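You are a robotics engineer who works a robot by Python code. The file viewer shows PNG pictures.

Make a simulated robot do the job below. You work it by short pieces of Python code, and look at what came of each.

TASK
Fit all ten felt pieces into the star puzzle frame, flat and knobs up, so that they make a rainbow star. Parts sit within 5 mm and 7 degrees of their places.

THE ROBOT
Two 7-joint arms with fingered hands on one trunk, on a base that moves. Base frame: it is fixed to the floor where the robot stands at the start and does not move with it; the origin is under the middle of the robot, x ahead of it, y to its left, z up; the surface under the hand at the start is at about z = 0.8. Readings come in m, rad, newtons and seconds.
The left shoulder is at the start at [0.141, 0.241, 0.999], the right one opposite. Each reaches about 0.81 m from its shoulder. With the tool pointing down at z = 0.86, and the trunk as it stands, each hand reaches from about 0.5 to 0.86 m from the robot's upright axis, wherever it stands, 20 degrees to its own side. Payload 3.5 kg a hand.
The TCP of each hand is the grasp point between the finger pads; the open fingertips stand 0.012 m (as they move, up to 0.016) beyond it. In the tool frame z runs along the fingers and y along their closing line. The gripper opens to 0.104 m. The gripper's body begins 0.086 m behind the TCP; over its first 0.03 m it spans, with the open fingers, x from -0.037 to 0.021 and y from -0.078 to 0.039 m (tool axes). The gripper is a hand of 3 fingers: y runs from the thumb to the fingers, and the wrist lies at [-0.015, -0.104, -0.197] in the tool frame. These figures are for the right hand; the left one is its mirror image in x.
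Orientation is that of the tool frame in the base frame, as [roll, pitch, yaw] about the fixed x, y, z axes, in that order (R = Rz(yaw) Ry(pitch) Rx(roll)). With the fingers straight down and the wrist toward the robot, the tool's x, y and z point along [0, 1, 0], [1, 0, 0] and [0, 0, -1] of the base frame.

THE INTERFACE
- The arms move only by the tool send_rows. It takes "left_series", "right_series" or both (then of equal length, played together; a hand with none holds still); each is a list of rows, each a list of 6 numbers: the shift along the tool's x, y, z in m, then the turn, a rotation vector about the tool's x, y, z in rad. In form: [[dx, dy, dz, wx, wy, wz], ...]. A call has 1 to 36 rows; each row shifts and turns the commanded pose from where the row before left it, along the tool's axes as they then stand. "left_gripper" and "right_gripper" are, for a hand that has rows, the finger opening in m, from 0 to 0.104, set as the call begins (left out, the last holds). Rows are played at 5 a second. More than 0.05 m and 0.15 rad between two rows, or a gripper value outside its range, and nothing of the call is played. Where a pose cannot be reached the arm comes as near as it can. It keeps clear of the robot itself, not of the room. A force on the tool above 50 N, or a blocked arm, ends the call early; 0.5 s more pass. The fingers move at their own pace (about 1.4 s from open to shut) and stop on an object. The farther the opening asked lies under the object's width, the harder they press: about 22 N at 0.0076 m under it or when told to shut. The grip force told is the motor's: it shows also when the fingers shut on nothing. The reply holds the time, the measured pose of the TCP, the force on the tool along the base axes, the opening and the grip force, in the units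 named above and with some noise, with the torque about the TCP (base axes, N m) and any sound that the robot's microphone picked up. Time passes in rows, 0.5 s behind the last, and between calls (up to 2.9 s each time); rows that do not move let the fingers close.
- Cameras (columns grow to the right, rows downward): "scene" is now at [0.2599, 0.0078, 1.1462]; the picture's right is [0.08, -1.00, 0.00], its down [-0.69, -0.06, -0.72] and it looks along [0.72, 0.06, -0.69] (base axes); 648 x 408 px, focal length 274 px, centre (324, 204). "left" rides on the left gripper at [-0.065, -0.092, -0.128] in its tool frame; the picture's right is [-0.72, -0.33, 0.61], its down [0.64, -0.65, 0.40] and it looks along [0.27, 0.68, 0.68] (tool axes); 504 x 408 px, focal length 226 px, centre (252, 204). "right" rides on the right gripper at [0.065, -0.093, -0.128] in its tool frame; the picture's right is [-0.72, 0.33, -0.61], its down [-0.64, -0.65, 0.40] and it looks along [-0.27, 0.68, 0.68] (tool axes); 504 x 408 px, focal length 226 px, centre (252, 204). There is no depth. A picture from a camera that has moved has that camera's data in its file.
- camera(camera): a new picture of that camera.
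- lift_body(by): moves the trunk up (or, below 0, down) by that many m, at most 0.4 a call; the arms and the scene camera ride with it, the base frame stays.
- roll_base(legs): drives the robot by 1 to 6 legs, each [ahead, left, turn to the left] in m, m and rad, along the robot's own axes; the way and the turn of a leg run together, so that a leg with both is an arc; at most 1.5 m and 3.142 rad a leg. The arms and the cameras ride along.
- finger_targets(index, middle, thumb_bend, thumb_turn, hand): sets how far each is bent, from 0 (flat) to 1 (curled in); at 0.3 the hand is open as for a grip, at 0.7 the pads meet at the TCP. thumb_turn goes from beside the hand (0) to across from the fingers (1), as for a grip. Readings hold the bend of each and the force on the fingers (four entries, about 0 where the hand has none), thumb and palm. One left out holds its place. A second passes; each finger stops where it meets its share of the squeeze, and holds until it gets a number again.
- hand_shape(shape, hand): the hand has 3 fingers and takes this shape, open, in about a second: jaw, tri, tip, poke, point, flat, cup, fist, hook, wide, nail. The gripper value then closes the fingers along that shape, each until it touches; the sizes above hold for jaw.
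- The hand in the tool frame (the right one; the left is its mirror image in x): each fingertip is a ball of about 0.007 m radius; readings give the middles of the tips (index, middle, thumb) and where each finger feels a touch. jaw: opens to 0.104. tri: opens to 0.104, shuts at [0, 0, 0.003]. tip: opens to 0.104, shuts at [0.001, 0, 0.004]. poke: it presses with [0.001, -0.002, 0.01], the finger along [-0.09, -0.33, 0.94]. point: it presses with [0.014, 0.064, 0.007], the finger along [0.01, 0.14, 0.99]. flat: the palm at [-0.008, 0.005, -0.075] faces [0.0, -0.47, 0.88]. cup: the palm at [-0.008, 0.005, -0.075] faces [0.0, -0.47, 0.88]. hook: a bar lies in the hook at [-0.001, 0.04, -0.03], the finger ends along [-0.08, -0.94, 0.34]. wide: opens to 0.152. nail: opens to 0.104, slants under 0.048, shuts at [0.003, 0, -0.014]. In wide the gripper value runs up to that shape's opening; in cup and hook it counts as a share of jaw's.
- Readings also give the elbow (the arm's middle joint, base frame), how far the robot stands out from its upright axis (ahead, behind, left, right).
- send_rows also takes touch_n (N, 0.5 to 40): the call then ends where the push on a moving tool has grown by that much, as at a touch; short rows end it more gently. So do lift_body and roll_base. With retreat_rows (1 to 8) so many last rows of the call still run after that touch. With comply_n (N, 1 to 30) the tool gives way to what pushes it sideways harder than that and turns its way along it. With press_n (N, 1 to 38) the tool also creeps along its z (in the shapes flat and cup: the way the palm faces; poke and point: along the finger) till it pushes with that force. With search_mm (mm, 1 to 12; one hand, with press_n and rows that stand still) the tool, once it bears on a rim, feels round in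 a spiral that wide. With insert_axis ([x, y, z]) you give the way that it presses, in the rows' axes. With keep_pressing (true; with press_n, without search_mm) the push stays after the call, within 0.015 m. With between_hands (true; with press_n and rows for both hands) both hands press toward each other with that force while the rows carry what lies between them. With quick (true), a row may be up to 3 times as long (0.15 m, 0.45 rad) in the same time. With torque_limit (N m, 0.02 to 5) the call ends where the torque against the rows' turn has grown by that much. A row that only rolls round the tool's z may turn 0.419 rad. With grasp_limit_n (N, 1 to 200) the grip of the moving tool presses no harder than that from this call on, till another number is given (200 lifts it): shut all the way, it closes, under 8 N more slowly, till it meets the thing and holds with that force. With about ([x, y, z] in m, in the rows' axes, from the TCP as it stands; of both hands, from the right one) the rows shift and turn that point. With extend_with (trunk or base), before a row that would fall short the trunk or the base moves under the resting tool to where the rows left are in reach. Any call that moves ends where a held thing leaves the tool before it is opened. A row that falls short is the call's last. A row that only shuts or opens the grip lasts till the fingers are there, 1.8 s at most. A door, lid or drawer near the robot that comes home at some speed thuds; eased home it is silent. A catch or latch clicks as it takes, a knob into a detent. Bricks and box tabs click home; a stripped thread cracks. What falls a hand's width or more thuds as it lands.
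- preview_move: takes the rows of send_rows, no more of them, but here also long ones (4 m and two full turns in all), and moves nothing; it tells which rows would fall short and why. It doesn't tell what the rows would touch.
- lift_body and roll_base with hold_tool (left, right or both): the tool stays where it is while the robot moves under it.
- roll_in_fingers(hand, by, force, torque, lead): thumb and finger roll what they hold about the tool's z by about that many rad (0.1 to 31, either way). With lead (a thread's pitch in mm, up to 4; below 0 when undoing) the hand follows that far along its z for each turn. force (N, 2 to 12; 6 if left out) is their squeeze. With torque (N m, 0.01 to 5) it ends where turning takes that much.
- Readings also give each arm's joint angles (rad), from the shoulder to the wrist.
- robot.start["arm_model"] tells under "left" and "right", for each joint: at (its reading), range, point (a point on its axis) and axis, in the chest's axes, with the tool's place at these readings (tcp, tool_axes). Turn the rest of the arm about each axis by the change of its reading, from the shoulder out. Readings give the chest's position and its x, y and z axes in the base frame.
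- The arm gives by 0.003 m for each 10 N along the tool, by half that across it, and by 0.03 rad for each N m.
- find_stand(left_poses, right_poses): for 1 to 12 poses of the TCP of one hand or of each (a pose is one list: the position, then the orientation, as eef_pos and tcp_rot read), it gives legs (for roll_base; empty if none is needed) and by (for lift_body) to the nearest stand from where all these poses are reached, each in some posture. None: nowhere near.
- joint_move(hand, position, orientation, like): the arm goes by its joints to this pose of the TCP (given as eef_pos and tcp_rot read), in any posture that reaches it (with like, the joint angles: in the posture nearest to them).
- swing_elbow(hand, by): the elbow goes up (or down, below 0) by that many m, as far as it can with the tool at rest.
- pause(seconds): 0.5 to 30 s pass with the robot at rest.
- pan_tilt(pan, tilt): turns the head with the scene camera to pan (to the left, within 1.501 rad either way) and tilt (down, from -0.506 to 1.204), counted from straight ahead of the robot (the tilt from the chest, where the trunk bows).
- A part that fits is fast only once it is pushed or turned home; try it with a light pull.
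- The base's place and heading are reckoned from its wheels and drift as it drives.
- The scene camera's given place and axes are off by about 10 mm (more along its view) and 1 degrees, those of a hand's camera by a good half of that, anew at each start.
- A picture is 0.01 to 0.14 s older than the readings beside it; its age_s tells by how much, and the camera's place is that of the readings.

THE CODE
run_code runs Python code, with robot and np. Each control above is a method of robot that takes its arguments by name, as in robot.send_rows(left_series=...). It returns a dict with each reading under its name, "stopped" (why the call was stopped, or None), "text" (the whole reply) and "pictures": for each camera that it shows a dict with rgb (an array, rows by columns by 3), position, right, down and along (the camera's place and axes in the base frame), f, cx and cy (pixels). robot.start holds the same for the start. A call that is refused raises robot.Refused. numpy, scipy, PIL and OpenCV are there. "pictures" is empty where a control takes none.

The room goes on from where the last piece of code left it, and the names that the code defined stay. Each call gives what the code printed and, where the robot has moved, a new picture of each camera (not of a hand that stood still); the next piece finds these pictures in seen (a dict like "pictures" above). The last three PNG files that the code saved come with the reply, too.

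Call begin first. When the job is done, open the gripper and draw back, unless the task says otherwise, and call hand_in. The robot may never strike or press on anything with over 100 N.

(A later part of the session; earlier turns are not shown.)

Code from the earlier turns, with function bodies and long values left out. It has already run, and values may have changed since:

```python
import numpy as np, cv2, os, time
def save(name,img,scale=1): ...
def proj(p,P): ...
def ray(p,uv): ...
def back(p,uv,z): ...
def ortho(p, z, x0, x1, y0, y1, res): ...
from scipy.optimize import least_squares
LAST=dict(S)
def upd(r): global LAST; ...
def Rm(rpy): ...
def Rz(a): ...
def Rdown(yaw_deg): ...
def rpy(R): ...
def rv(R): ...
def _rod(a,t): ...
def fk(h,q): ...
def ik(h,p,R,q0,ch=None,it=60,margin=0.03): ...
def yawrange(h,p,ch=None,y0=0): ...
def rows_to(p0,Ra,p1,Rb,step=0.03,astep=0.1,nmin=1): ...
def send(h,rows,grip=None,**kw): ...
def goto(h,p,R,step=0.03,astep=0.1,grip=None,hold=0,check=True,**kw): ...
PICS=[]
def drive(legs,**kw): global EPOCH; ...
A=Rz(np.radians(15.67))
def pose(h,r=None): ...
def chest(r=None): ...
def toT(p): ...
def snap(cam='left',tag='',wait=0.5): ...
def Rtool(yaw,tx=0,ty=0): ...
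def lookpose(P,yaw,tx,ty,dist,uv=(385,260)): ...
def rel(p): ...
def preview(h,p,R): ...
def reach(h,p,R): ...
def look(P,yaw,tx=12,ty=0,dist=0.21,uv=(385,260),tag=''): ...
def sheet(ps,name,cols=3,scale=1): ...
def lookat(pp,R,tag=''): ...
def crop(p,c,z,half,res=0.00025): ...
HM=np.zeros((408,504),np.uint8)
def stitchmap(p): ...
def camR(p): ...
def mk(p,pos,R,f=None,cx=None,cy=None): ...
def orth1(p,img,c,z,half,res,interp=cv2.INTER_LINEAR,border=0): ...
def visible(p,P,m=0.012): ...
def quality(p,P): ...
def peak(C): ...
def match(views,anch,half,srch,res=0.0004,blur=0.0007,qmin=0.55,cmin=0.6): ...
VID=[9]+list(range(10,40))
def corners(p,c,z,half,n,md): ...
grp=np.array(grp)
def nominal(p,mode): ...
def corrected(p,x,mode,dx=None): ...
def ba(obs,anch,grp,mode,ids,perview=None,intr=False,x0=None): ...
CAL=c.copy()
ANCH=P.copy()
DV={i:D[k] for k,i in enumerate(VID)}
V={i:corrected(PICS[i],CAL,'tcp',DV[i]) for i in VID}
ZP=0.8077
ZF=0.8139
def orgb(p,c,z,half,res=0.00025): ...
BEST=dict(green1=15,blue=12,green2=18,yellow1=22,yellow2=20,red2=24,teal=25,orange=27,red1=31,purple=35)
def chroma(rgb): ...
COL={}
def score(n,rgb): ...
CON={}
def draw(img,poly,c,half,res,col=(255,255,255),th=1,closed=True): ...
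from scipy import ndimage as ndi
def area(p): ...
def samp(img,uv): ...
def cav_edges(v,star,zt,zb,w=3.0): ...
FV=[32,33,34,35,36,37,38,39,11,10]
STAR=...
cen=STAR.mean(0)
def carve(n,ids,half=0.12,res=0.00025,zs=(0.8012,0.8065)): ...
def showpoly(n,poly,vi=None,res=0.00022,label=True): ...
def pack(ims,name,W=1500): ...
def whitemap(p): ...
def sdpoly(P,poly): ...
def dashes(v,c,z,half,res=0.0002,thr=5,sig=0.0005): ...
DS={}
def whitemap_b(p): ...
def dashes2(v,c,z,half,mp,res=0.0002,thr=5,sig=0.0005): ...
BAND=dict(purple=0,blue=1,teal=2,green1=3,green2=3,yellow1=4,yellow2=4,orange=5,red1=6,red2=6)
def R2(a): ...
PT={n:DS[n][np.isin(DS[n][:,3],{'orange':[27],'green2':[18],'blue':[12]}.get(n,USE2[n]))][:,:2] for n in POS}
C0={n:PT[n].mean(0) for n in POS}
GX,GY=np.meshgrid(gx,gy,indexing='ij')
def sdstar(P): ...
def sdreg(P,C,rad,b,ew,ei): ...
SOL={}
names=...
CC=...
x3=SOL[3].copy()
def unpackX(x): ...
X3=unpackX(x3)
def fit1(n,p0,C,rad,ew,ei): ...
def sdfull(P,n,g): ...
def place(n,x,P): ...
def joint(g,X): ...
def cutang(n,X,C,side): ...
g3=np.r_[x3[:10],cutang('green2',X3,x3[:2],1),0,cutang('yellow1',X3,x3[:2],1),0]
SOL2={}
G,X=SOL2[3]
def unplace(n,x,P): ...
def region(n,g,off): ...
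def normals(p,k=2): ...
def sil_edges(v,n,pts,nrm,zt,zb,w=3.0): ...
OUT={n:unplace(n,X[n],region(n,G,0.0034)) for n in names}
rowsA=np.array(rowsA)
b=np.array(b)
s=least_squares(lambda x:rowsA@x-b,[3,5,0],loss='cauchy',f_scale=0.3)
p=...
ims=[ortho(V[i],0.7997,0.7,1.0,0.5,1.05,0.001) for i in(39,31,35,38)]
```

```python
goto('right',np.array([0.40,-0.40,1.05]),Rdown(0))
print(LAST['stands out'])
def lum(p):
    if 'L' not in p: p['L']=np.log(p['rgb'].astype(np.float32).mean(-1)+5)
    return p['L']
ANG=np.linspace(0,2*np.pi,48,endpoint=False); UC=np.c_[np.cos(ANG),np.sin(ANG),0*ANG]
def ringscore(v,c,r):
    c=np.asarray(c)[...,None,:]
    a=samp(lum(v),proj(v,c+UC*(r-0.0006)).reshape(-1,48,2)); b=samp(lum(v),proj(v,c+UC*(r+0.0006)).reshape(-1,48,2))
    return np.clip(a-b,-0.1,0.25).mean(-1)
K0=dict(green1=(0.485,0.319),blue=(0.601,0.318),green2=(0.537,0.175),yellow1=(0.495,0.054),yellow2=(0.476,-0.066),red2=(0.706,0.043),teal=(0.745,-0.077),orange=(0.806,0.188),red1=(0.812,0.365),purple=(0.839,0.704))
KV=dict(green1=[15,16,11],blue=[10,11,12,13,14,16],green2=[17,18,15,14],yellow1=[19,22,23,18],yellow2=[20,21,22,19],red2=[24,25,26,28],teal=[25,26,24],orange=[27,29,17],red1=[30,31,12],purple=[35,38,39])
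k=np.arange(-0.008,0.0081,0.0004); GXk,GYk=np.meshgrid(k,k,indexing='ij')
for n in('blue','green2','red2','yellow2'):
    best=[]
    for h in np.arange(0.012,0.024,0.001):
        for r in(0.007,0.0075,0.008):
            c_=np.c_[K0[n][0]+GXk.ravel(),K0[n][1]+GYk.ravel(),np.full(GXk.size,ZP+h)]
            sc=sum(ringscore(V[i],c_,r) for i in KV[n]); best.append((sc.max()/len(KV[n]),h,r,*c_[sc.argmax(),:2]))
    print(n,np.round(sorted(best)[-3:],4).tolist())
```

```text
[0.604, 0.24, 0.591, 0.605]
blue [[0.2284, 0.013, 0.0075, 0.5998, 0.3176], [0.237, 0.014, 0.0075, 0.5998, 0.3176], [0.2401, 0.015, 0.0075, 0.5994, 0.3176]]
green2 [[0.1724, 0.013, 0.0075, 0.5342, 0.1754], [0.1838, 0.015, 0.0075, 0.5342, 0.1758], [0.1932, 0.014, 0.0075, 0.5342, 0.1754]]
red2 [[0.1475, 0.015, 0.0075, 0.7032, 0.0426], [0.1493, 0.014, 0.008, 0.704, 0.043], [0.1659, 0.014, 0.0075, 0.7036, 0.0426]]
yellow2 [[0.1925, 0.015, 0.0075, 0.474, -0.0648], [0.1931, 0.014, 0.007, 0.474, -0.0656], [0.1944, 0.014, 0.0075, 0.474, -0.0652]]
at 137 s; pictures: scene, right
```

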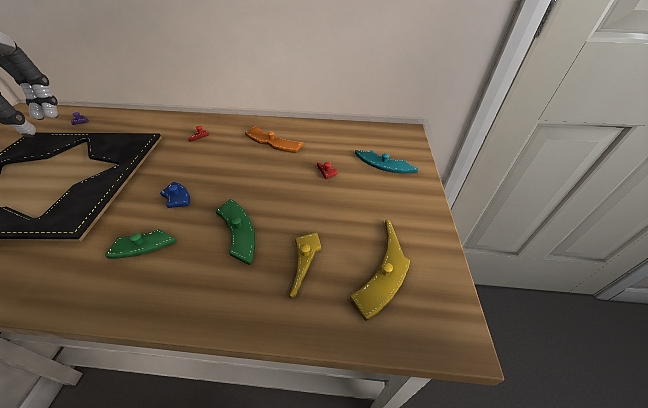

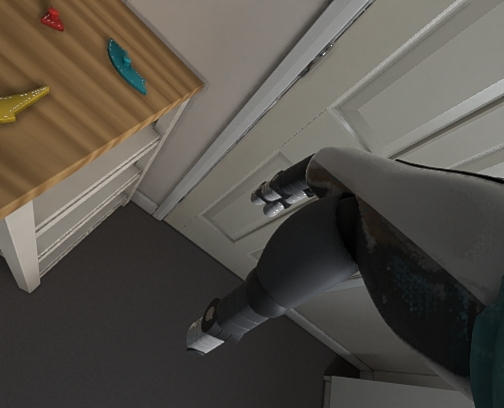

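```python
from scipy.spatial import cKDTree
ZT=0.7997
KN={}
def findknobs():
    for n in names:
        c_=np.c_[K0[n][0]+GXk.ravel(),K0[n][1]+GYk.ravel(),np.full(GXk.size,ZP+0.0142)]
        sc=sum(ringscore(V[i],c_,0.0075) for i in KV[n]); KN[n]=c_[sc.argmax(),:2]
findknobs(); print({n:KN[n].round(4).tolist() for n in names})
STL={n:unplace(n,X[n],region(n,G,0.0)) for n in names}
def knobhide(v,P,kn,zp,m=0.001):
    # is P (on the top face) hidden by, or near, a knob standing at kn
    d=v['position']-P; out=np.zeros(len(P),bool)
    for h,r in[(0.0,0.006),(0.005,0.006),(0.010,0.0065),(0.0142,0.0075),(0.016,0.006)]:
        t=(zp+h-P[:,2])/d[:,2]; q=P[:,:2]+d[:,:2]*t[:,None]; out|=np.linalg.norm(q-kn,axis=1)<r+m
    return out
def inview(v,P,m=4,hm=None):
    hm=HMD if hm is None else hm
    uv=proj(v,P); ok=((P-v['position'])@v['along']>0.03)&(uv[:,0]>m)&(uv[:,0]<503-m)&(uv[:,1]>m)&(uv[:,1]<407-m)
    u=np.clip(uv,0,[503,407]).astype(int); return ok&(hm[u[:,1],u[:,0]]==0)
HMD=cv2.dilate(HM,np.ones((5,5),np.uint8))
def jac2(v,P):
    u=proj(v,P); return np.stack([proj(v,P+[1e-3,0,0])-u,proj(v,P+[0,1e-3,0])-u],-1)
SQ=ANCH[grp==1][[10,12,13,11],:2]
VID2=VID+[40]; V[40]=corrected(PICS[40],CAL,'tcp'); DV[40]=np.zeros(6)
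def collect():
    O=[]  # group, view, u, v, x, y, qual
    for i in VID2:
        v=V[i]
        for gi,n in enumerate(names):
            if quality(v,np.r_[KN[n],ZP])<0.55 or (np.r_[KN[n],ZP]-v['position'])@v['along']<0.03: continue
            cc=(STL[n].max(0)+STL[n].min(0))/2; half=(STL[n].max(0)-STL[n].min(0)).max()/2+0.006
            d=dashes2(v,cc,ZP,half,whitemap_b(v),thr=9) if n[0]=='y' else dashes(v,cc,ZP,half,thr=6)
            if len(d)==0: continue
            P=np.c_[d[:,:2],np.full(len(d),ZP)]
            ok=(np.abs(sdpoly(d[:,:2],STL[n]))<0.0016)&inview(v,P)&~knobhide(v,P,KN[n],ZP); P=P[ok]
            if len(P)==0: continue
            ql=np.linalg.svd(jac2(v,P))[1][:,-1]
            O.append(np.c_[np.full(len(P),gi),np.full(len(P),i),proj(v,P),P[:,:2],ql][ql>0.55])
        if visible(v,np.r_[cen,ZF],0.001) or i in(10,11,12,9,16,17,27,30,31,39,40,13,15):
            d=dashes(v,(0.62,0.59),ZF,0.2,res=0.0003,thr=8,sig=0.0008)
            if len(d)==0: continue
            P=np.c_[d[:,:2],np.full(len(d),ZF)]; s1=sdpoly(d[:,:2],STAR); s2=np.abs(sdpoly(d[:,:2],SQ))
            for gi,ok in[(10,(s1>0.001)&(s1<0.0075)),(11,s2<0.004)]:
                Q=P[ok&inview(v,P)]
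                if len(Q)==0: continue
                ql=np.linalg.svd(jac2(v,Q))[1][:,-1]
                O.append(np.c_[np.full(len(Q),gi),np.full(len(Q),i),proj(v,Q),Q[:,:2],ql][ql>(0.55 if gi==10 else 0.4)])
    return np.vstack(O)
def tracks(O,rad):
    tid=-np.ones(len(O),int); k=0; tr=cKDTree(O[:,4:6])
    for j in np.argsort(-O[:,6]):
        if tid[j]>=0: continue
        nb=[a for a in tr.query_ball_point(O[j,4:6],rad*(1.4 if O[j,0]==11 else 1)) if tid[a]<0]
        nb.sort(key=lambda a:np.linalg.norm(O[a,4:6]-O[j,4:6])); used=set()
        for a in nb:
            if O[a,1] not in used: tid[a]=k; used.add(O[a,1])
        k+=1
    return tid
def ba2(O,tid):
    global CAL,ZP,ZF
    keep=np.bincount(tid)[tid]>1; O=O[keep]; _,tid=np.unique(tid[keep],return_inverse=True); nt=tid.max()+1
    J=np.zeros((len(O),2,2)); idx={i:np.where(O[:,1]==i)[0] for i in VID2}
    for i,m in idx.items():
        if len(m): J[m]=jac2(V[i],np.c_[O[m,4:6],np.where(O[m,0]<10,ZP,ZF)])
    W=np.einsum('nij,nik->njk',J,J); SW=np.zeros((nt,2,2)); np.add.at(SW,tid,W); SWi=np.linalg.inv(SW)
    def res(x):
        D=x[11:].reshape(-1,6); q=np.zeros((len(O),2))
        for k,i in enumerate(VID2):
            m=idx[i]
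            if len(m): q[m]=back(corrected(PICS[i],x[:9],'tcp',D[k]),O[m,2:4],np.where(O[m,0]<10,x[9],x[10])[:,None])[:,:2]*1000
        Wq=np.einsum('nij,nj->ni',W,q); s=np.c_[np.bincount(tid,Wq[:,0]),np.bincount(tid,Wq[:,1])]
        mu=np.einsum('nij,nj->ni',SWi,s); r=np.einsum('nij,nj->ni',J,q-mu[tid])
        return np.r_[r.ravel(),x[6]*100,x[7:9]*0.5,(D/np.array([0.0009]*3+[0.0025]*3)*0.3).ravel()]
    s=least_squares(res,np.r_[CAL,ZP,ZF,np.concatenate([DV[i] for i in VID2])],loss='soft_l1',f_scale=0.4,x_scale='jac',max_nfev=12)
    CAL=s.x[:9]; ZP,ZF=s.x[9:11]; D=s.x[11:].reshape(-1,6)
    for k,i in enumerate(VID2): DV[i]=D[k]; V[i]=corrected(PICS[i],CAL,'tcp',D[k])
    print(len(O),nt,'med',np.median(np.abs(s.fun[:2*len(O)])).round(3),(CAL[:3]*1000).round(2),np.degrees(CAL[3:6]).round(2),CAL[6:].round(4),ZP,ZF,(D[:,:3].std(0)*1000).round(2),np.degrees(D[:,3:].std(0)).round(2))
t=time.time()
for rad in(0.002,0.0015):
    O=collect(); tid=tracks(O,rad); ba2(O,tid); print(time.time()-t)
```

```text
{'green1': [0.4846, 0.3194], 'blue': [0.5998, 0.3176], 'green2': [0.5342, 0.1754], 'yellow1': [0.4934, 0.0556], 'yellow2': [0.474, -0.0652], 'red2': [0.7036, 0.0426], 'teal': [0.7494, -0.077], 'orange': [0.8072, 0.1856], 'red1': [0.8152, 0.3638], 'purple': [0.8386, 0.7008]}
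2814 644 med 0.17 [ 3.63 -2.15  5.13] [-0.02 -0.62  0.81] [ 0.0034 -0.7649 -0.4685] 0.8108387481639607 0.816884356543726 [1.17 0.87 0.73] [0.12 0.25 0.1 ]
18.879300832748413
2698 606 med 0.17 [ 3.34 -2.58  4.48] [-0.04 -0.63  0.81] [ 0.0033 -0.5891 -0.3054] 0.8115007153393071 0.8176633873508382 [0.61 0.68 0.68] [0.1  0.09 0.07]
37.40450668334961
at 137 s; pictures: none, as the robot has not moved
```

```python
def force(r=None): return A@np.array((r or LAST)['left_contact_force'])
goto('left',np.array([0.67,0.23,0.87]),Rdown(0))
goto('left',np.array([0.67,0.23,0.826]),Rdown(0),step=0.015,hold=2)
p=snap(tag='low'); print(pose('left')[0],force(),LAST['left_fingertips'])
r=send('left',[[0,0,0.001,0,0,0]]*22,touch_n=2.0)
print(r['text'])
upd(robot.pause(seconds=1)); print(pose('left')[0],force(),LAST['left_fingertips'],LAST['left_finger forces'])
p=snap(tag='touch')
```

```text
goto residual [ 0.0041 -0.0012 -0.0003] 0.002 ['time_s: 139.2', "left joints allow a turn about the tool's z of: [1.745, -1.92]"]
[0.66924531 0.22928238 0.8259    ] [-0.42739738 -0.32761483  0.2       ] [[-0.0078, 0.0225, 0.0043], [0.0088, 0.022, 0.0041], [-0.0001, -0.0245, 0.0025]]
STOPPED: stopped in row 17 (left hand): the force on the tool changed by as much as was asked; the commanded pose now lies on the row's line, as far along as the tool got
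time_s: 144.6
left_eef_pos: [0.7058, 0.0408, 0.8122]
left_tcp_rot: [3.14, -0.001, 1.296]
left_contact_force: [0.1, -0.7, 0.8]
left_wrist_torque: [0.0, 0.01, -0.03]
left_width: 0.0304
left_grasp_force: 0.1
left_shape: tri
left_bend: [0.59, 0.58, 0.59, 1.0]
left_finger forces: [0.0, 0.0, 0.1, 0.0, 0.5, 0.0]
left_fingertips: [[-0.0078, 0.0225, 0.0043], [0.0088, 0.022, 0.0041], [-0.0001, -0.0245, 0.0025]]
left_touch: [-, -, [-0.0037, -0.0271, 0.0119]]
left_joint angles: [2.131, 0.81, -1.834, 1.716, 1.147, -1.07, 1.056]
left_elbow: [0.47, 0.3244, 1.0415]
right_eef_pos: [0.2774, -0.4923, 1.0505]
right_tcp_rot: [3.14, -0.002, 1.304]
right_contact_force: [0.3, 0.7, 0.3]
right_wrist_torque: [-0.02, 0.0, 0.01]
right_width: 0.1036
right_grasp_force: 0.1
right_shape: jaw
right_bend: [0.3, 0.3, 0.3, 0.97]
right_finger forces: [0.1, 0.0, 0.1, 0.0, 0.0, 0.0]
right_fingertips: [[0.006, 0.0589, 0.0027], [-0.0103, 0.0595, 0.003], [0.0, -0.0586, 0.002]]
right_joint angles: [2.391, 1.518, -1.012, 2.096, 1.768, -1.904, 0.604]
right_elbow: [0.016, -0.5649, 1.0303]
left joints allow a turn about the tool's z of: [1.745, -2.094]
trunk travel left (down, up): [-0.1, 0.654]
robot x, y, heading: [0.0043, -0.0022, -0.277]
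stands out: [0.729, 0.24, 0.511, 0.605]
chest position: [0.1168, -0.0314, 1.007]
chest axes: [[0.9056, -0.2544, -0.3393], [0.2704, 0.9627, 0.0], [0.3266, -0.0918, 0.9407]]
head pan, tilt: [0.101, 0.799]
stopped in row 17 (left hand): the force on the tool changed by as much as was asked; the commanded pose now lies on the row's line, as far along as the tool got
[0.66854781 0.2299176  0.8124    ] [0.33111405 0.3006052  1.5       ] [[-0.0078, 0.0225, 0.0043], [0.0088, 0.022, 0.0041], [-0.0001, -0.0245, 0.0025]] [0.0, 0.0, 0.0, 0.0, 0.6, 0.1]
at 146 s; pictures: scene, left
```

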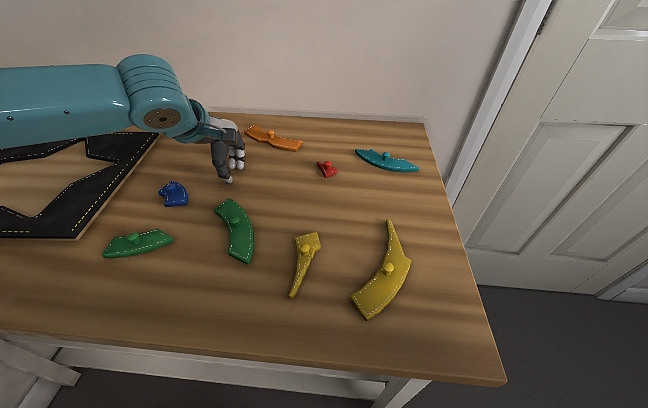

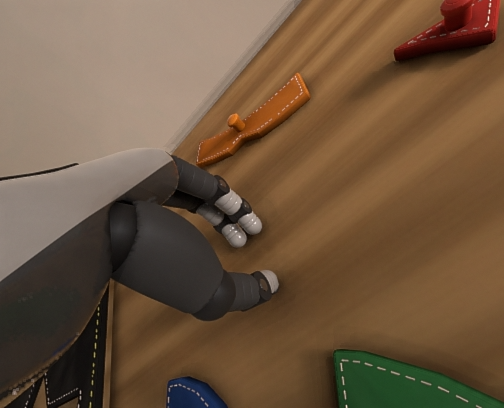

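```python
goto('left',np.array([0.67,0.23,0.88]),Rdown(0),step=0.015)
import inspect
src_prior=0.8082
def ba2(O,tid,nfev=15):
    global CAL,ZP,ZF
    keep=np.bincount(tid)[tid]>1; O=O[keep]; _,tid=np.unique(tid[keep],return_inverse=True); nt=tid.max()+1
    J=np.zeros((len(O),2,2)); idx={i:np.where(O[:,1]==i)[0] for i in VID2}
    for i,m in idx.items():
        if len(m): J[m]=jac2(V[i],np.c_[O[m,4:6],np.where(O[m,0]<10,ZP,ZF)])
    W=np.einsum('nij,nik->njk',J,J); SW=np.zeros((nt,2,2)); np.add.at(SW,tid,W); SWi=np.linalg.inv(SW)
    no=2*len(O)
    def res(x):
        D=x[10:].reshape(-1,6); q=np.zeros((len(O),2))
        for k,i in enumerate(VID2):
            m=idx[i]
            if len(m): q[m]=back(corrected(PICS[i],x[:9],'tcp',D[k]),O[m,2:4],np.where(O[m,0]<10,src_prior,x[9])[:,None])[:,:2]*1000
        Wq=np.einsum('nij,nj->ni',W,q); s=np.c_[np.bincount(tid,Wq[:,0]),np.bincount(tid,Wq[:,1])]
        mu=np.einsum('nij,nj->ni',SWi,s); r=np.einsum('nij,nj->ni',J,q-mu[tid]).ravel()
        r=np.sign(r)*np.sqrt(2*0.16*(np.sqrt(1+r*r/0.16)-1))
        return np.r_[r,x[6]*300,x[7:9]*2,(D/np.array([0.0009]*3+[0.0025]*3)*0.5).ravel()]
    s=least_squares(res,np.r_[CAL,ZF,np.concatenate([DV[i] for i in VID2])],x_scale='jac',max_nfev=nfev)
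    CAL=s.x[:9]; ZP=src_prior; ZF=s.x[9]; D=s.x[10:].reshape(-1,6)
    for k,i in enumerate(VID2): DV[i]=D[k]; V[i]=corrected(PICS[i],CAL,'tcp',D[k])
    print(len(O),nt,'med',np.median(np.abs(s.fun[:no])).round(3),(CAL[:3]*1000).round(2),np.degrees(CAL[3:6]).round(2),CAL[6:].round(4),ZP,ZF,(D[:,:3].std(0)*1000).round(2),np.degrees(D[:,3:].std(0)).round(2))
ba2(O,tid); findknobs()
O=collect(); tid=tracks(O,0.0015); ba2(O,tid); findknobs()
v=corrected(PICS[-2],CAL,'tcp'); im=cv2.resize(v['rgb'][170:330,180:320],None,fx=6,fy=6,interpolation=cv2.INTER_CUBIC)
for tp in v['tips']:
    P=v['tp']+v['tR']@tp; uv=proj(v,P); rr=0.007*v['f']/((P-v['position'])@v['along'])
    cv2.circle(im,(int((uv[0]-180+.5)*6),int((uv[1]-170+.5)*6)),int(rr*6),(0,255,0),1)
save('a.png',im)
```

```text
2698 606 med 0.167 [ 4.71 -2.01  7.39] [-0.11 -0.53  0.79] [ 0.0003 -0.107  -0.0511] 0.8082 0.8145432320265346 [0.46 0.43 0.57] [0.06 0.06 0.06]
2825 632 med 0.163 [ 4.68 -2.01  7.45] [-0.12 -0.51  0.8 ] [ 0.0004 -0.1428 -0.0107] 0.8082 0.8144745963272945 [0.5  0.44 0.58] [0.06 0.06 0.06]
at 147 s; pictures: scene, left, a.png
```

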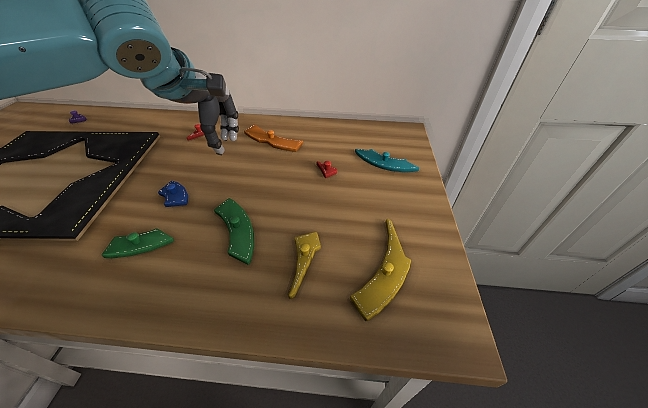

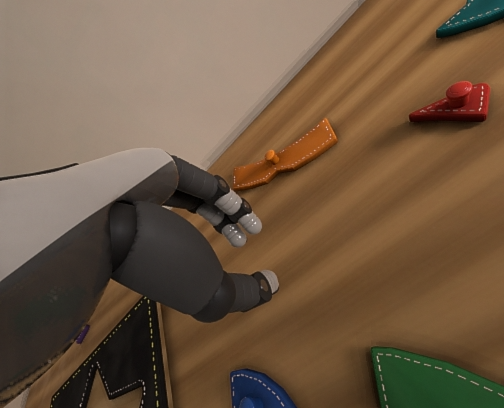

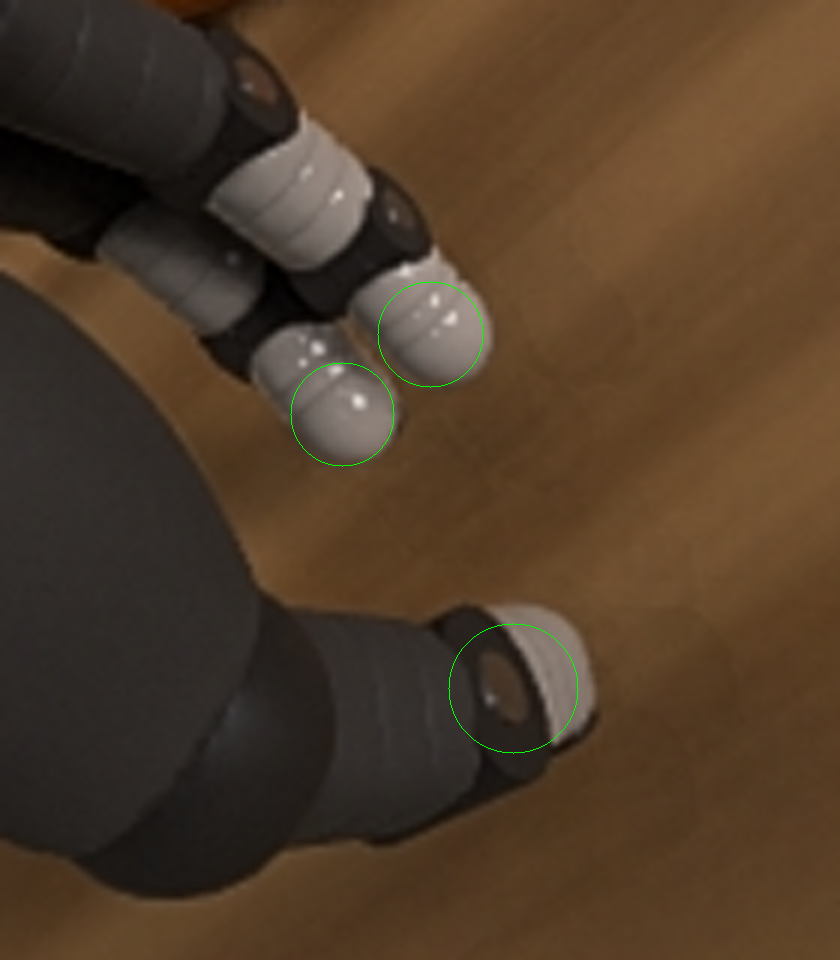

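```python
O=collect(); tid=tracks(O,0.0013)
cnt=np.bincount(tid); TR=[]
for k in range(tid.max()+1):
    o=O[tid==k]; w=o[:,6]**2; TR.append((o[0,0],*(w@o[:,4:6]/w.sum()),len(o),w.sum()))
TR=np.array(TR)
zt,zb=ZF-0.001,ZF-0.007
for it in range(2):
    E={i:cav_edges(V[i],STAR,zt,zb,2.5) for i in FV}
    def res(x):
        st=x[:20].reshape(10,2); o=[]
        T=np.roll(st,-1,0)-st; T/=np.linalg.norm(T,axis=1)[:,None]; Nn=np.c_[-T[:,1],T[:,0]]
        for i,e in E.items():
            if len(e)==0: continue
            k=e[:,0].astype(int); z=np.where(e[:,1]>0,x[21],x[20])[:,None]
            q=back(V[i],e[:,3:5],z)[:,:2]; o.append(((q-st[k])*Nn[k]).sum(1)*1000*e[:,2])
        return np.concatenate(o)
    s=least_squares(res,np.r_[STAR.ravel(),zt,zb],loss='soft_l1',f_scale=0.3,x_scale=1e-3)
    STAR=s.x[:20].reshape(10,2); zt,zb=s.x[20:]
print(np.std(s.fun),zt,zb); cen=STAR.mean(0)
SDG=sdpoly(np.c_[GX.ravel(),GY.ravel()],STAR).reshape(GX.shape)
MOD={}; ims=[]
for gi,n in enumerate(names):
    T=TR[TR[:,0]==gi]; T=T[np.argsort(-T[:,4])]; keep=[]
    for t_ in T:
        if t_[3]<2 and n not in('purple','teal','orange','yellow2'): continue
        if all(np.linalg.norm(t_[1:3]-q[1:3])>0.0026 for q in keep): keep.append(t_)
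    T=np.array(keep); PT[n]=T[:,1:3]
    cc=(STL[n].max(0)+STL[n].min(0))/2; half=(STL[n].max(0)-STL[n].min(0)).max()/2+0.01; res_=0.0003
    im=orgb(V[BEST[n]],cc,ZP,half,res_); N=int(round(half/res_))
    for q in T: cv2.circle(im,(int(round(((cc[1]-q[2])/res_+N)*16)),int(round(((cc[0]-q[1])/res_+N)*16))),24,(255,0,0) if q[3]>1 else (0,255,255),-1,cv2.LINE_AA,4)
    ims.append(im)
pack([ims[i] for i in(4,7,6,2,3,0,1,5,8,9)],'a.png',1700)
G,X,s=joint(G,X); print(s.cost,np.median(np.abs(s.fun)),(G*1000).round(2))
print({n:float(np.percentile(np.abs(sdfull(place(n,X[n],PT[n]),n,G)*1000),80).round(2)) for n in names})
T=TR[(TR[:,0]==10)&(TR[:,3]>1)]; print('star stitch offset',np.median(sdpoly(T[:,1:3],STAR)))
```

```text
0.10511377623351552 0.8132174520882921 0.8075384513313495
6.768756445051719 0.1169426500348264 [ 5.0196e+02  6.6064e+02  2.8300e+01  6.6100e+01  1.0413e+02  1.4217e+02
  1.8033e+02  2.1825e+02  4.7100e+00  4.4200e+00 -3.8059e+02 -4.7000e-01
 -7.9596e+02 -9.5000e-01]
{'green1': 0.22, 'blue': 0.19, 'green2': 0.21, 'yellow1': 0.27, 'yellow2': 0.28, 'red2': 0.18, 'teal': 0.29, 'orange': 0.19, 'red1': 0.22, 'purple': 0.21}
star stitch offset 0.005388799450117934
at 147 s; pictures: a.png
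```

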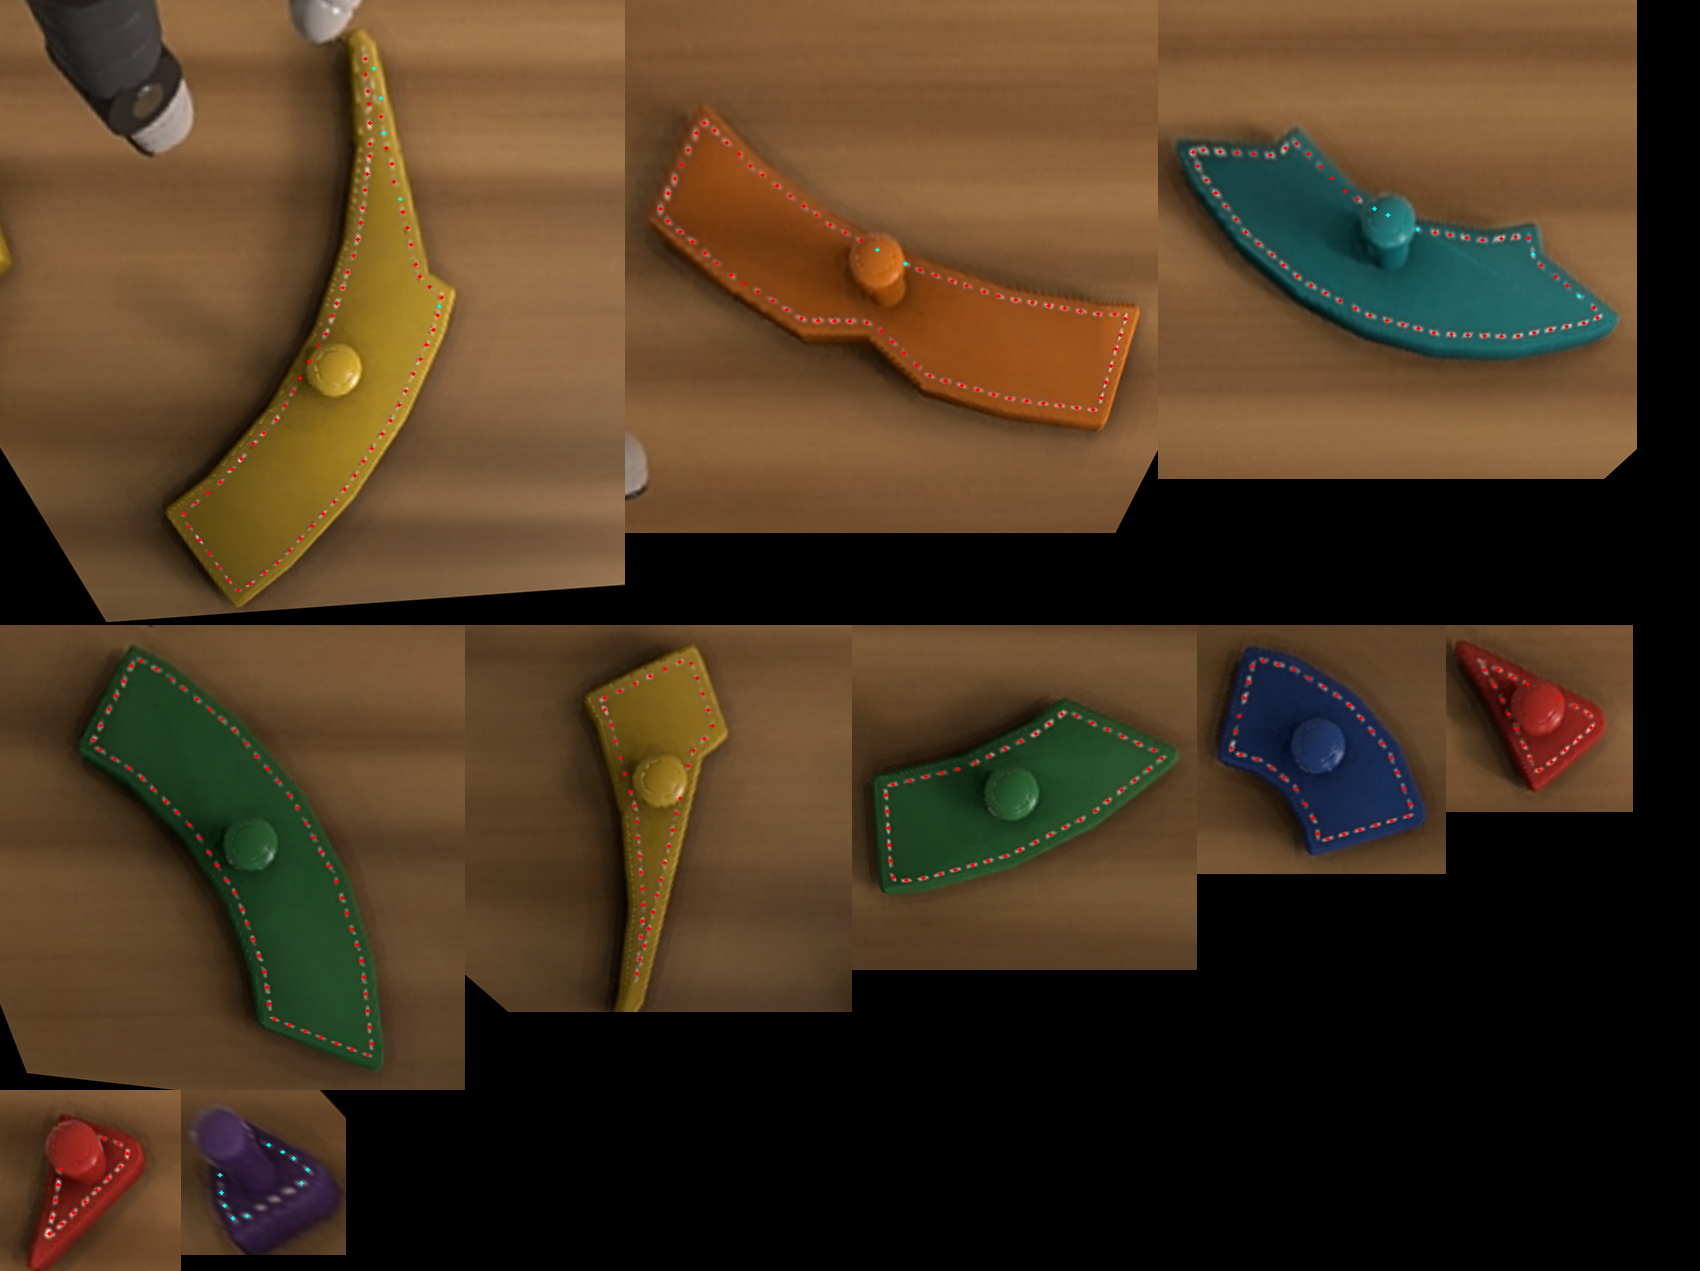

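```python
def near_normals(P,poly):
    nr=normals(poly,2); j=cKDTree(poly).query(P)[1]; return nr[j]
def densify(poly,step=0.001):
    o=[]
    for a,b in zip(poly,np.roll(poly,-1,0)):
        n=max(1,int(np.linalg.norm(b-a)/step)); o.append(a+(b-a)*np.arange(n)[:,None]/n)
    return np.vstack(o)
M={}; TGT={}
def buildmodel(n):
    st=unplace(n,X[n],region(n,G,0.0))
    M[n]=dict(p=PT[n]-KN[n],n=near_normals(PT[n],st),st=st-KN[n],out=unplace(n,X[n],region(n,G,0.0038))-KN[n])
    TGT[n]=np.r_[place(n,X[n],KN[n]),(X[n][2]+np.pi)%(2*np.pi)-np.pi]
for n in names: buildmodel(n)
Tw=TR[(TR[:,0]==10)&(TR[:,3]>1)][:,1:3]; Tw=Tw[np.abs(sdpoly(Tw,STAR)-0.0054)<0.0008]
Ty=TR[(TR[:,0]==11)][:,1:5]
# yellow square: fit four lines
sq=SQ.copy()
if area(sq)<0: sq=sq[::-1]
s=least_squares(lambda x:sdpoly(Ty[:,:2],x.reshape(4,2))*1000*np.sqrt(Ty[:,3]),sq.ravel(),loss='cauchy',f_scale=0.3,x_scale=1e-3); SQ=s.x.reshape(4,2)
print(SQ,np.linalg.norm(SQ-np.roll(SQ,1,0),axis=1),np.median(np.abs(s.fun)))
def linepts(poly,off,skip,step):
    P=[];N=[]
    for a,b in zip(poly,np.roll(poly,-1,0)):
        L=np.linalg.norm(b-a); t=(b-a)/L; nr=np.array([t[1],-t[0]])
        for s_ in np.arange(skip,L-skip,step): P.append(a+t*s_+nr*off); N.append(nr)
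    return np.array(P),np.array(N)
# per-edge offsets of the white line
STARL=STAR.copy()
s=least_squares(lambda x:sdpoly(Tw[np.min(np.linalg.norm(Tw[:,None]-STAR[1::2][None],axis=2),1)>0.014],x.reshape(10,2))*1000,(cen+(STAR-cen)*1.08).ravel(),loss='soft_l1',f_scale=0.3,x_scale=1e-3); STARL=s.x.reshape(10,2)
print('white line',np.median(np.abs(s.fun)),[round(float(sdpoly(((STARL[k]+STARL[(k+1)%10])/2)[None],STAR)[0]*1000),2) for k in range(10)])
Pw,Nw=linepts(STARL,0,0.004,0.004); kp=np.min(np.linalg.norm(Pw[:,None]-STARL[1::2][None],axis=2),1)>0.022; Pw,Nw=Pw[kp],Nw[kp]
Py,Ny=linepts(SQ,0,0.006,0.007)
FM=dict(p=np.vstack([Pw,Py]),n=np.vstack([Nw,Ny]),al=np.r_[np.full(len(Pw),0.002),np.full(len(Py),0.0035)])
def ridge(v,mp,P,Nn,Tn,al,w,thr):
    # P,Nn,Tn: 3D points, normals, tangents. returns index, pixel, unit image normal, strength
    u0=proj(v,P); ut=(proj(v,P+Tn*1e-3)-u0); un=proj(v,P+Nn*1e-3)-u0
    lt=np.linalg.norm(ut,axis=1); ut/=lt[:,None]; un=un-ut*(un*ut).sum(1)[:,None]; sc=np.linalg.norm(un,axis=1); un/=sc[:,None]
    xs=np.arange(-w-1,w+1.01,0.25); ks=np.linspace(-1,1,7)
    uv=u0[:,None,None,:]+xs[None,:,None,None]*un[:,None,None,:]+(ks[None,None,:]*(al*1000*lt)[:,None,None])[...,None]*ut[:,None,None,:]
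    pr=samp(mp,uv.reshape(len(P),-1,2)).reshape(len(P),len(xs),7).mean(2); pr=ndi.gaussian_filter1d(pr,2,axis=1)
    pw=pr*np.exp(-0.5*(xs/(1.5*w))**2); pw[:,:4]=0; pw[:,-4:]=0; ismax=(pr>=np.roll(pr,1,1))&(pr>=np.roll(pr,-1,1)); pw=pw*ismax
    j=np.clip(pw.argmax(1),1,len(xs)-2); i=np.arange(len(P)); a,b,c_=pr[i,j-1],pr[i,j],pr[i,j+1]
    dj=(a-c_)/(2*(a-2*b+c_)-1e-9); ok=(pw.max(1)>thr)&(sc>0.4)&(np.abs(dj)<=0.6)
    return ok,u0+(xs[j]+dj*0.25)[:,None]*un,un,b
def v3(p,z=0): return np.c_[p,np.full(len(p),z)]
def tang(n): return np.c_[-n[:,1],n[:,0]]
def coarse(v,mp,pts,x0,z,rng,arng,step=0.001,astep=None,sig=0.001):
    R_=np.linalg.norm(pts,axis=1).max(); half=R_+rng+0.004; res=0.0005
    I=cv2.GaussianBlur(np.minimum(orth1(v,mp*(1-HMD),x0[:2],z,half,res),30),(0,0),sig/res); I=I-cv2.GaussianBlur(I,(0,0),3*sig/res); N=int(round(half/res))
    k=np.arange(-rng,rng+1e-9,step); DX,DY=np.meshgrid(k,k,indexing='ij'); astep=astep or step/R_; best=(-1e9,)
    for th in x0[2]+np.arange(-np.floor(arng/astep),np.floor(arng/astep)+0.1)*astep:
        q=pts@R2(th).T
        uv=np.stack([N-(q[None,:,1]+DY.ravel()[:,None])/res,N-(q[None,:,0]+DX.ravel()[:,None])/res],-1)
        sc=samp(I,uv).mean(1); j=sc.argmax()
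        if sc[j]>best[0]: best=(sc[j],np.array([x0[0]+DX.ravel()[j],x0[1]+DY.ravel()[j],th]))
    return best[1],best[0]
def cam(p): return corrected(p,CAL,'tcp')
def movecam(v,d,piv):
    R=cv2.Rodrigues(np.array(d[3:6],float))[0]; q=mk(v,piv+R@(v['position']-piv)+d[:3],R@camR(v))
    if 'tp' in v: q['tp']=piv+R@(v['tp']-piv)+d[:3]; q['tR']=R@v['tR']
    return q
FR=np.r_[cen,0.0]   # frame centre and turn in the present table axes
def toframe(v,fr):
    return movecam(v,np.r_[cen-fr[:2],0,0,0,-fr[2]],np.r_[fr[:2],0])
def piece_hides(v,P,Rp,tp_,n,m=0.003):
    d=P-v['position']; out=np.zeros(len(P),bool)
    for h in(0,-0.008):
        o=tp_+Rp[:,2]*h; t=((o-v['position'])@Rp[:,2])/(d@Rp[:,2]); q=((v['position']+d*t[:,None]-o)@Rp)[:,:2]
        out|=(sdpoly(q,M[n]['out'][::3])<m)&(t<1.01)
    return out|knobhide(v,P,tp_[:2],tp_[2],0.002)
PLACED={}
def findframe(p,rng=0.004,arng=0.01,held=None,verbose=True,hm=None):
    """returns the camera (and tool) pose in frame-model coordinates"""
    global FR
    v=cam(p); mp=stitchmap(p)
    if rng>0:
        vis=inview(toframe(v,FR),v3(FM['p'],ZF),hm=hm)
        fr,sc=coarse(v,mp,FM['p'][vis]-cen,FR,ZF,rng,arng,step=0.001 if rng<0.01 else 0.002,sig=0.001 if rng<0.01 else 0.0016)
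    else: fr=FR
    v0=toframe(v,fr); d=np.zeros(6); piv=v0['tp']
    for w in(2.5,1.5,1.2):
        vv=movecam(v0,d,piv); P=v3(FM['p'],ZF); vis=inview(vv,P,hm=hm)
        for n,x in PLACED.items(): vis&=~knobhide(vv,P,x[:2],ZIN,0.002)
        if held: vis&=~piece_hides(vv,P,vv['tR']@held[1],vv['tp']+vv['tR']@held[2],held[0])
        P=P[vis]; ok,uv,un,st=ridge(vv,mp,P,v3(FM['n'][vis]),v3(tang(FM['n'][vis])),FM['al'][vis],w,4)
        P,uv,un=P[ok],uv[ok],un[ok]
        def res(d):
            r=((proj(movecam(v0,d,piv),P)-uv)*un).sum(1)/0.3
            return np.r_[np.sign(r)*np.sqrt(2*np.log1p(r*r/2)),d/np.array([0.01,0.01,0.0007,0.0015,0.0015,0.03])]
        s=least_squares(res,d,x_scale=[1e-3]*3+[3e-3]*3); d=s.x
    vv=movecam(v0,d,piv); cov=np.linalg.inv(s.jac.T@s.jac)
    th=-rv(vv['tR']@p['tR'].T)[2]; FR=np.r_[p['tp'][:2]+R2(th)@(cen-vv['tp'][:2]),th]
    vv['nframe']=len(P)
    if verbose: print(f" frame: {len(P)}/{vis.sum()} pts, rms {np.sqrt(np.mean(s.fun[:-6]**2))*0.3:.2f}px, FR {((FR[:2]-cen)*1000).round(1)} {np.degrees(FR[2]):.2f}deg, dz {d[2]*1000:.1f}, tilt {np.degrees(d[3:5]).round(2)}, sd {(np.sqrt(np.diag(cov))[:3]*1000).round(2)}")
    return vv
ZIN=0.8160
def pmap(p,n): return whitemap_b(p) if n[0]=='y' else whitemap(p)
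def fitpiece(v,n,R0_,t0,sig,hm=None,ws=(2.5,1.5,1.2),others=(),verbose=True):
    mp=pmap(v,n); m=M[n]; d=np.zeros(6); sig=np.array(sig)
    def T(d): return cv2.Rodrigues(np.array(d[3:6],float))[0]@R0_,t0+d[:3]
    for w in ws:
        R,t=T(d); P=v3(m['p'])@R.T+t; vis=inview(v,P,hm=hm)&~knobhide(v,P,t[:2],t[2])
        for k in others: vis&=~knobhide(v,P,k[:2],ZIN)
        if vis.sum()<3: print(' too few points',n); return None
        ok,uv,un,st=ridge(v,mp,P[vis],v3(m['n'][vis])@R.T,v3(tang(m['n'][vis]))@R.T,np.full(vis.sum(),0.0012),w,4)
        L=v3(m['p'])[vis][ok]; uv,un=uv[ok],un[ok]
        def res(d):
            R,t=T(d); r=((proj(v,L@R.T+t)-uv)*un).sum(1)/0.3
            return np.r_[np.sign(r)*np.sqrt(2*np.log1p(r*r/2)),d/sig]
        s=least_squares(res,d,x_scale=np.minimum(sig,[1e-3]*3+[0.02]*3)); d=s.x
    R,t=T(d); sd=np.sqrt(np.diag(np.linalg.inv(s.jac.T@s.jac))); yaw=np.arctan2(R[1,0],R[0,0])
    if verbose: print(f" {n}: {len(L)}/{vis.sum()} pts, rms {np.sqrt(np.mean(s.fun[:-6]**2))*0.3:.2f}px, at {(t*1000).round(1)} yaw {np.degrees(yaw):.1f} tilt {np.degrees(R[:2,2]).round(1)} sd {(sd[:3]*1000).round(2)} {np.degrees(sd[3:]).round(2)}")
    return dict(R=R,t=t,x=np.r_[t[:2],yaw],sd=sd,n=len(L))
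FLAT=[0.005,0.005,1e-5,1e-4,1e-4,0.1]
def findpiece(v,n,x0,z,rng=0.005,arng=0.06,**kw):
    x0=np.array(x0,float)
    if rng>0:
        P=v3(M[n]['p']@R2(x0[2]).T+x0[:2],z); vis=inview(v,P,hm=kw.get('hm'))&~knobhide(v,P,x0[:2],z)
        if vis.sum()<3: print(' not in view',n); return None
        x0,sc=coarse(v,pmap(v,n),M[n]['p'][vis],x0,z,rng,arng,step=0.0007,sig=0.0008)
    return fitpiece(v,n,Rz(x0[2]),np.r_[x0[:2],z],FLAT,**kw)
t=time.time()
for i in(33,36,37,39,40,31): vv=findframe(PICS[i]); 
print(time.time()-t)
for i,n in[(12,'blue'),(14,'blue'),(24,'red2'),(20,'yellow2'),(23,'yellow1'),(42,'orange')]:
    findpiece(cam(PICS[i]),n,np.r_[KN[n],0],ZP); print('   ',KN[n]*1000)
print({n:TGT[n].round(3).tolist() for n in names}); print(time.time()-t)
```

```text
[[0.74771517 0.74938498]
 [0.45668088 0.71883754]
 [0.48816807 0.41638008]
 [0.79142124 0.44722704]] [0.30530254 0.29263305 0.30409203 0.30481801] 0.05743340459372454
white line 0.01822176645172971 [5.33, 5.31, 5.33, 5.74, 5.54, 5.8, 5.8, 5.36, 5.65, 5.35]
 frame: 218/273 pts, rms 0.16px, FR [0.3 1. ] 0.06deg, dz -0.4, tilt [ 0.12 -0.01], sd [0.17 0.18 0.12]
 frame: 190/209 pts, rms 0.15px, FR [-1.1 -0.2] 0.07deg, dz -0.2, tilt [-0.08 -0.13], sd [0.08 0.06 0.13]
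 frame: 132/163 pts, rms 0.14px, FR [-0.6  1.1] -0.00deg, dz 0.9, tilt [-0.1  -0.11], sd [0.07 0.08 0.07]
 frame: 61/93 pts, rms 0.08px, FR [0.6 0.4] 0.02deg, dz -0.8, tilt [-0.03  0.  ], sd [0.15 0.16 0.23]
 frame: 139/181 pts, rms 0.11px, FR [-1.   0.5] -0.07deg, dz 0.7, tilt [-0.04  0.03], sd [0.25 0.2  0.28]
 frame: 63/112 pts, rms 0.15px, FR [-0.6  1.2] 0.03deg, dz -0.6, tilt [-0.01 -0.04], sd [0.48 0.53 0.51]
0.8249037265777588
 blue: 34/34 pts, rms 0.12px, at [600.1 317.2 808.2] yaw -0.1 tilt [0. 0.] sd [0.05 0.06 0.01] [0.01 0.01 0.17]
    [599.8 318. ]
 blue: 34/34 pts, rms 0.07px, at [600.5 318.4 808.2] yaw 0.1 tilt [-0.  0.] sd [0.06 0.05 0.01] [0.01 0.01 0.15]
    [599.8 318. ]
 red2: 15/15 pts, rms 0.06px, at [703.6  41.9 808.2] yaw 0.1 tilt [-0. -0.] sd [0.08 0.08 0.01] [0.01 0.01 0.33]
    [704.   42.6]
 yellow2: 69/73 pts, rms 0.14px, at [473.9 -65.1 808.2] yaw -0.1 tilt [0. 0.] sd [0.06 0.04 0.01] [0.01 0.01 0.04]
    [474.  -65.6]
 yellow1: 39/40 pts, rms 0.11px, at [493.3  55.2 808.2] yaw 0.0 tilt [0. 0.] sd [0.11 0.05 0.01] [0.01 0.01 0.09]
    [493.4  55.6]
 orange: 50/60 pts, rms 0.20px, at [807.  184.5 808.2] yaw -0.1 tilt [-0.  0.] sd [0.11 0.11 0.01] [0.01 0.01 0.15]
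    [806.8 185.2]
{'green1': [0.624, 0.656, 2.685], 'blue': [0.54, 0.635, 0.19], 'green2': [0.573, 0.565, 0.094], 'yellow1': [0.581, 0.528, 0.319], 'yellow2': [0.646, 0.606, 1.708], 'red2': [0.661, 0.495, 0.315], 'teal': [0.569, 0.616, 2.941], 'orange': [0.668, 0.56, 3.023], 'red1': [0.725, 0.604, 1.463], 'purple': [0.512, 0.659, -2.161]}
1.0426902770996094
at 147 s; pictures: none, as the robot has not moved
```

```python
SQ[0]=SQ[1]+SQ[3]-SQ[2]
for it in range(3):
    Py,Ny=linepts(SQ,0,0.006,0.007); L=[]
    for i in(32,33,34,35,36,37,38,39,40,10,11,31,30):
        v=V[i]; P=v3(Py,ZF); vis=inview(v,P)
        if not vis.any(): continue
        ok,uv,un,st=ridge(v,stitchmap(v),P[vis],v3(Ny[vis]),v3(tang(Ny[vis])),np.full(vis.sum(),0.0035),3 if it==0 else 1.5,4)
        sc=np.abs(((proj(v,P[vis]+v3(Ny[vis])*1e-3)-proj(v,P[vis]))*un).sum(1))
        L.append(np.c_[back(v,uv,ZF)[:,:2],sc][ok])
    L=np.vstack(L)
    s=least_squares(lambda x:sdpoly(L[:,:2],x.reshape(4,2))*1000*L[:,2],SQ.ravel(),loss='cauchy',f_scale=0.3,x_scale=1e-3); SQ=s.x.reshape(4,2)
print(SQ,np.linalg.norm(SQ-np.roll(SQ,1,0),axis=1),np.median(np.abs(s.fun)),len(L))
Py,Ny=linepts(SQ,0,0.006,0.007)
FM=dict(p=np.vstack([Pw,Py]),n=np.vstack([Nw,Ny]),al=np.r_[np.full(len(Pw),0.002),np.full(len(Py),0.0035)])
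for i in(33,36,37,39,40,31): vv=findframe(PICS[i]); 
def world(n,x,key='out'): return M[n][key]@R2(x[2]).T+x[:2]
im=np.zeros((1001,1001,3),np.uint8); draw(im,STAR,cen,0.15,0.0003)
for n in names:
    draw(im,world(n,TGT[n]),cen,0.15,0.0003,CC[n]); draw(im,TGT[n][:2]+UC[:,:2]*0.0075,cen,0.15,0.0003,CC[n])
save('a.png',im)
ORDER=['red2','red1','purple','blue','teal','orange','yellow2','yellow1','green2','green1']
def fclear(n,yaw,others,yo=0.021):
    R=Rdown(yaw)[:2,:2]; c=TGT[n][:2]; best=1
    for tp,r in[((-0.009,yo),0.008),((0.009,yo),0.008),((0,-yo-0.003),0.0105)]:
        for o in others: best=min(best,np.linalg.norm(c+R@np.array(tp)-TGT[o][:2])-r-0.0075)
    return best
for k,n in enumerate(ORDER):
    print(n,round(np.degrees(TGT[n][2])),[(y,int(fclear(n,y,ORDER[:k])*1000)) for y in range(-90,131,15) if fclear(n,y,ORDER[:k])<0.006])
```

```text
[[2.77468656 0.96193259]
 [0.45672072 0.71885032]
 [0.48848656 0.41311157]
 [1.74528998 0.54465078]] [1.11075714 2.33067686 0.30738454 1.26366823] 0.07378963920083967 457
 frame: 207/325 pts, rms 0.13px, FR [0.2 0.9] 0.06deg, dz -0.4, tilt [0.1  0.03], sd [0.17 0.18 0.12]
 frame: 180/206 pts, rms 0.10px, FR [-1.1 -0.2] 0.06deg, dz -0.1, tilt [-0.1 -0.1], sd [0.08 0.06 0.14]
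 frame: 124/167 pts, rms 0.10px, FR [-0.6  1. ] -0.01deg, dz 0.9, tilt [-0.12 -0.09], sd [0.07 0.08 0.07]
 frame: 60/134 pts, rms 0.08px, FR [0.6 0.4] 0.02deg, dz -0.8, tilt [-0.03  0.  ], sd [0.15 0.16 0.23]
 frame: 131/656 pts, rms 0.26px, FR [-1.1  4.5] -0.11deg, dz 2.6, tilt [ 0.13 -0.04], sd [0.26 0.21 0.4 ]
 frame: 81/192 pts, rms 0.16px, FR [0.1 0.6] -0.04deg, dz -0.9, tilt [-0.02 -0.08], sd [0.32 0.27 0.42]
red2 18 []
red1 84 []
purple -124 []
blue 11 [(-75, 3), (-60, -1), (-45, -5), (-30, -4), (-15, 0), (0, 5), (90, 3), (105, 0), (120, -1)]
teal 168 [(-75, 5), (-60, -1), (-45, -5), (-30, -7), (-15, -4), (0, 1), (90, 4), (105, 0), (120, -3)]
orange 173 []
yellow2 98 []
yellow1 18 []
green2 5 [(-90, 0), (-75, 3), (-60, 0), (-45, 0), (-30, 4), (75, 2), (90, -2), (105, -3), (120, -1)]
green1 154 []
at 147 s; pictures: a.png
```

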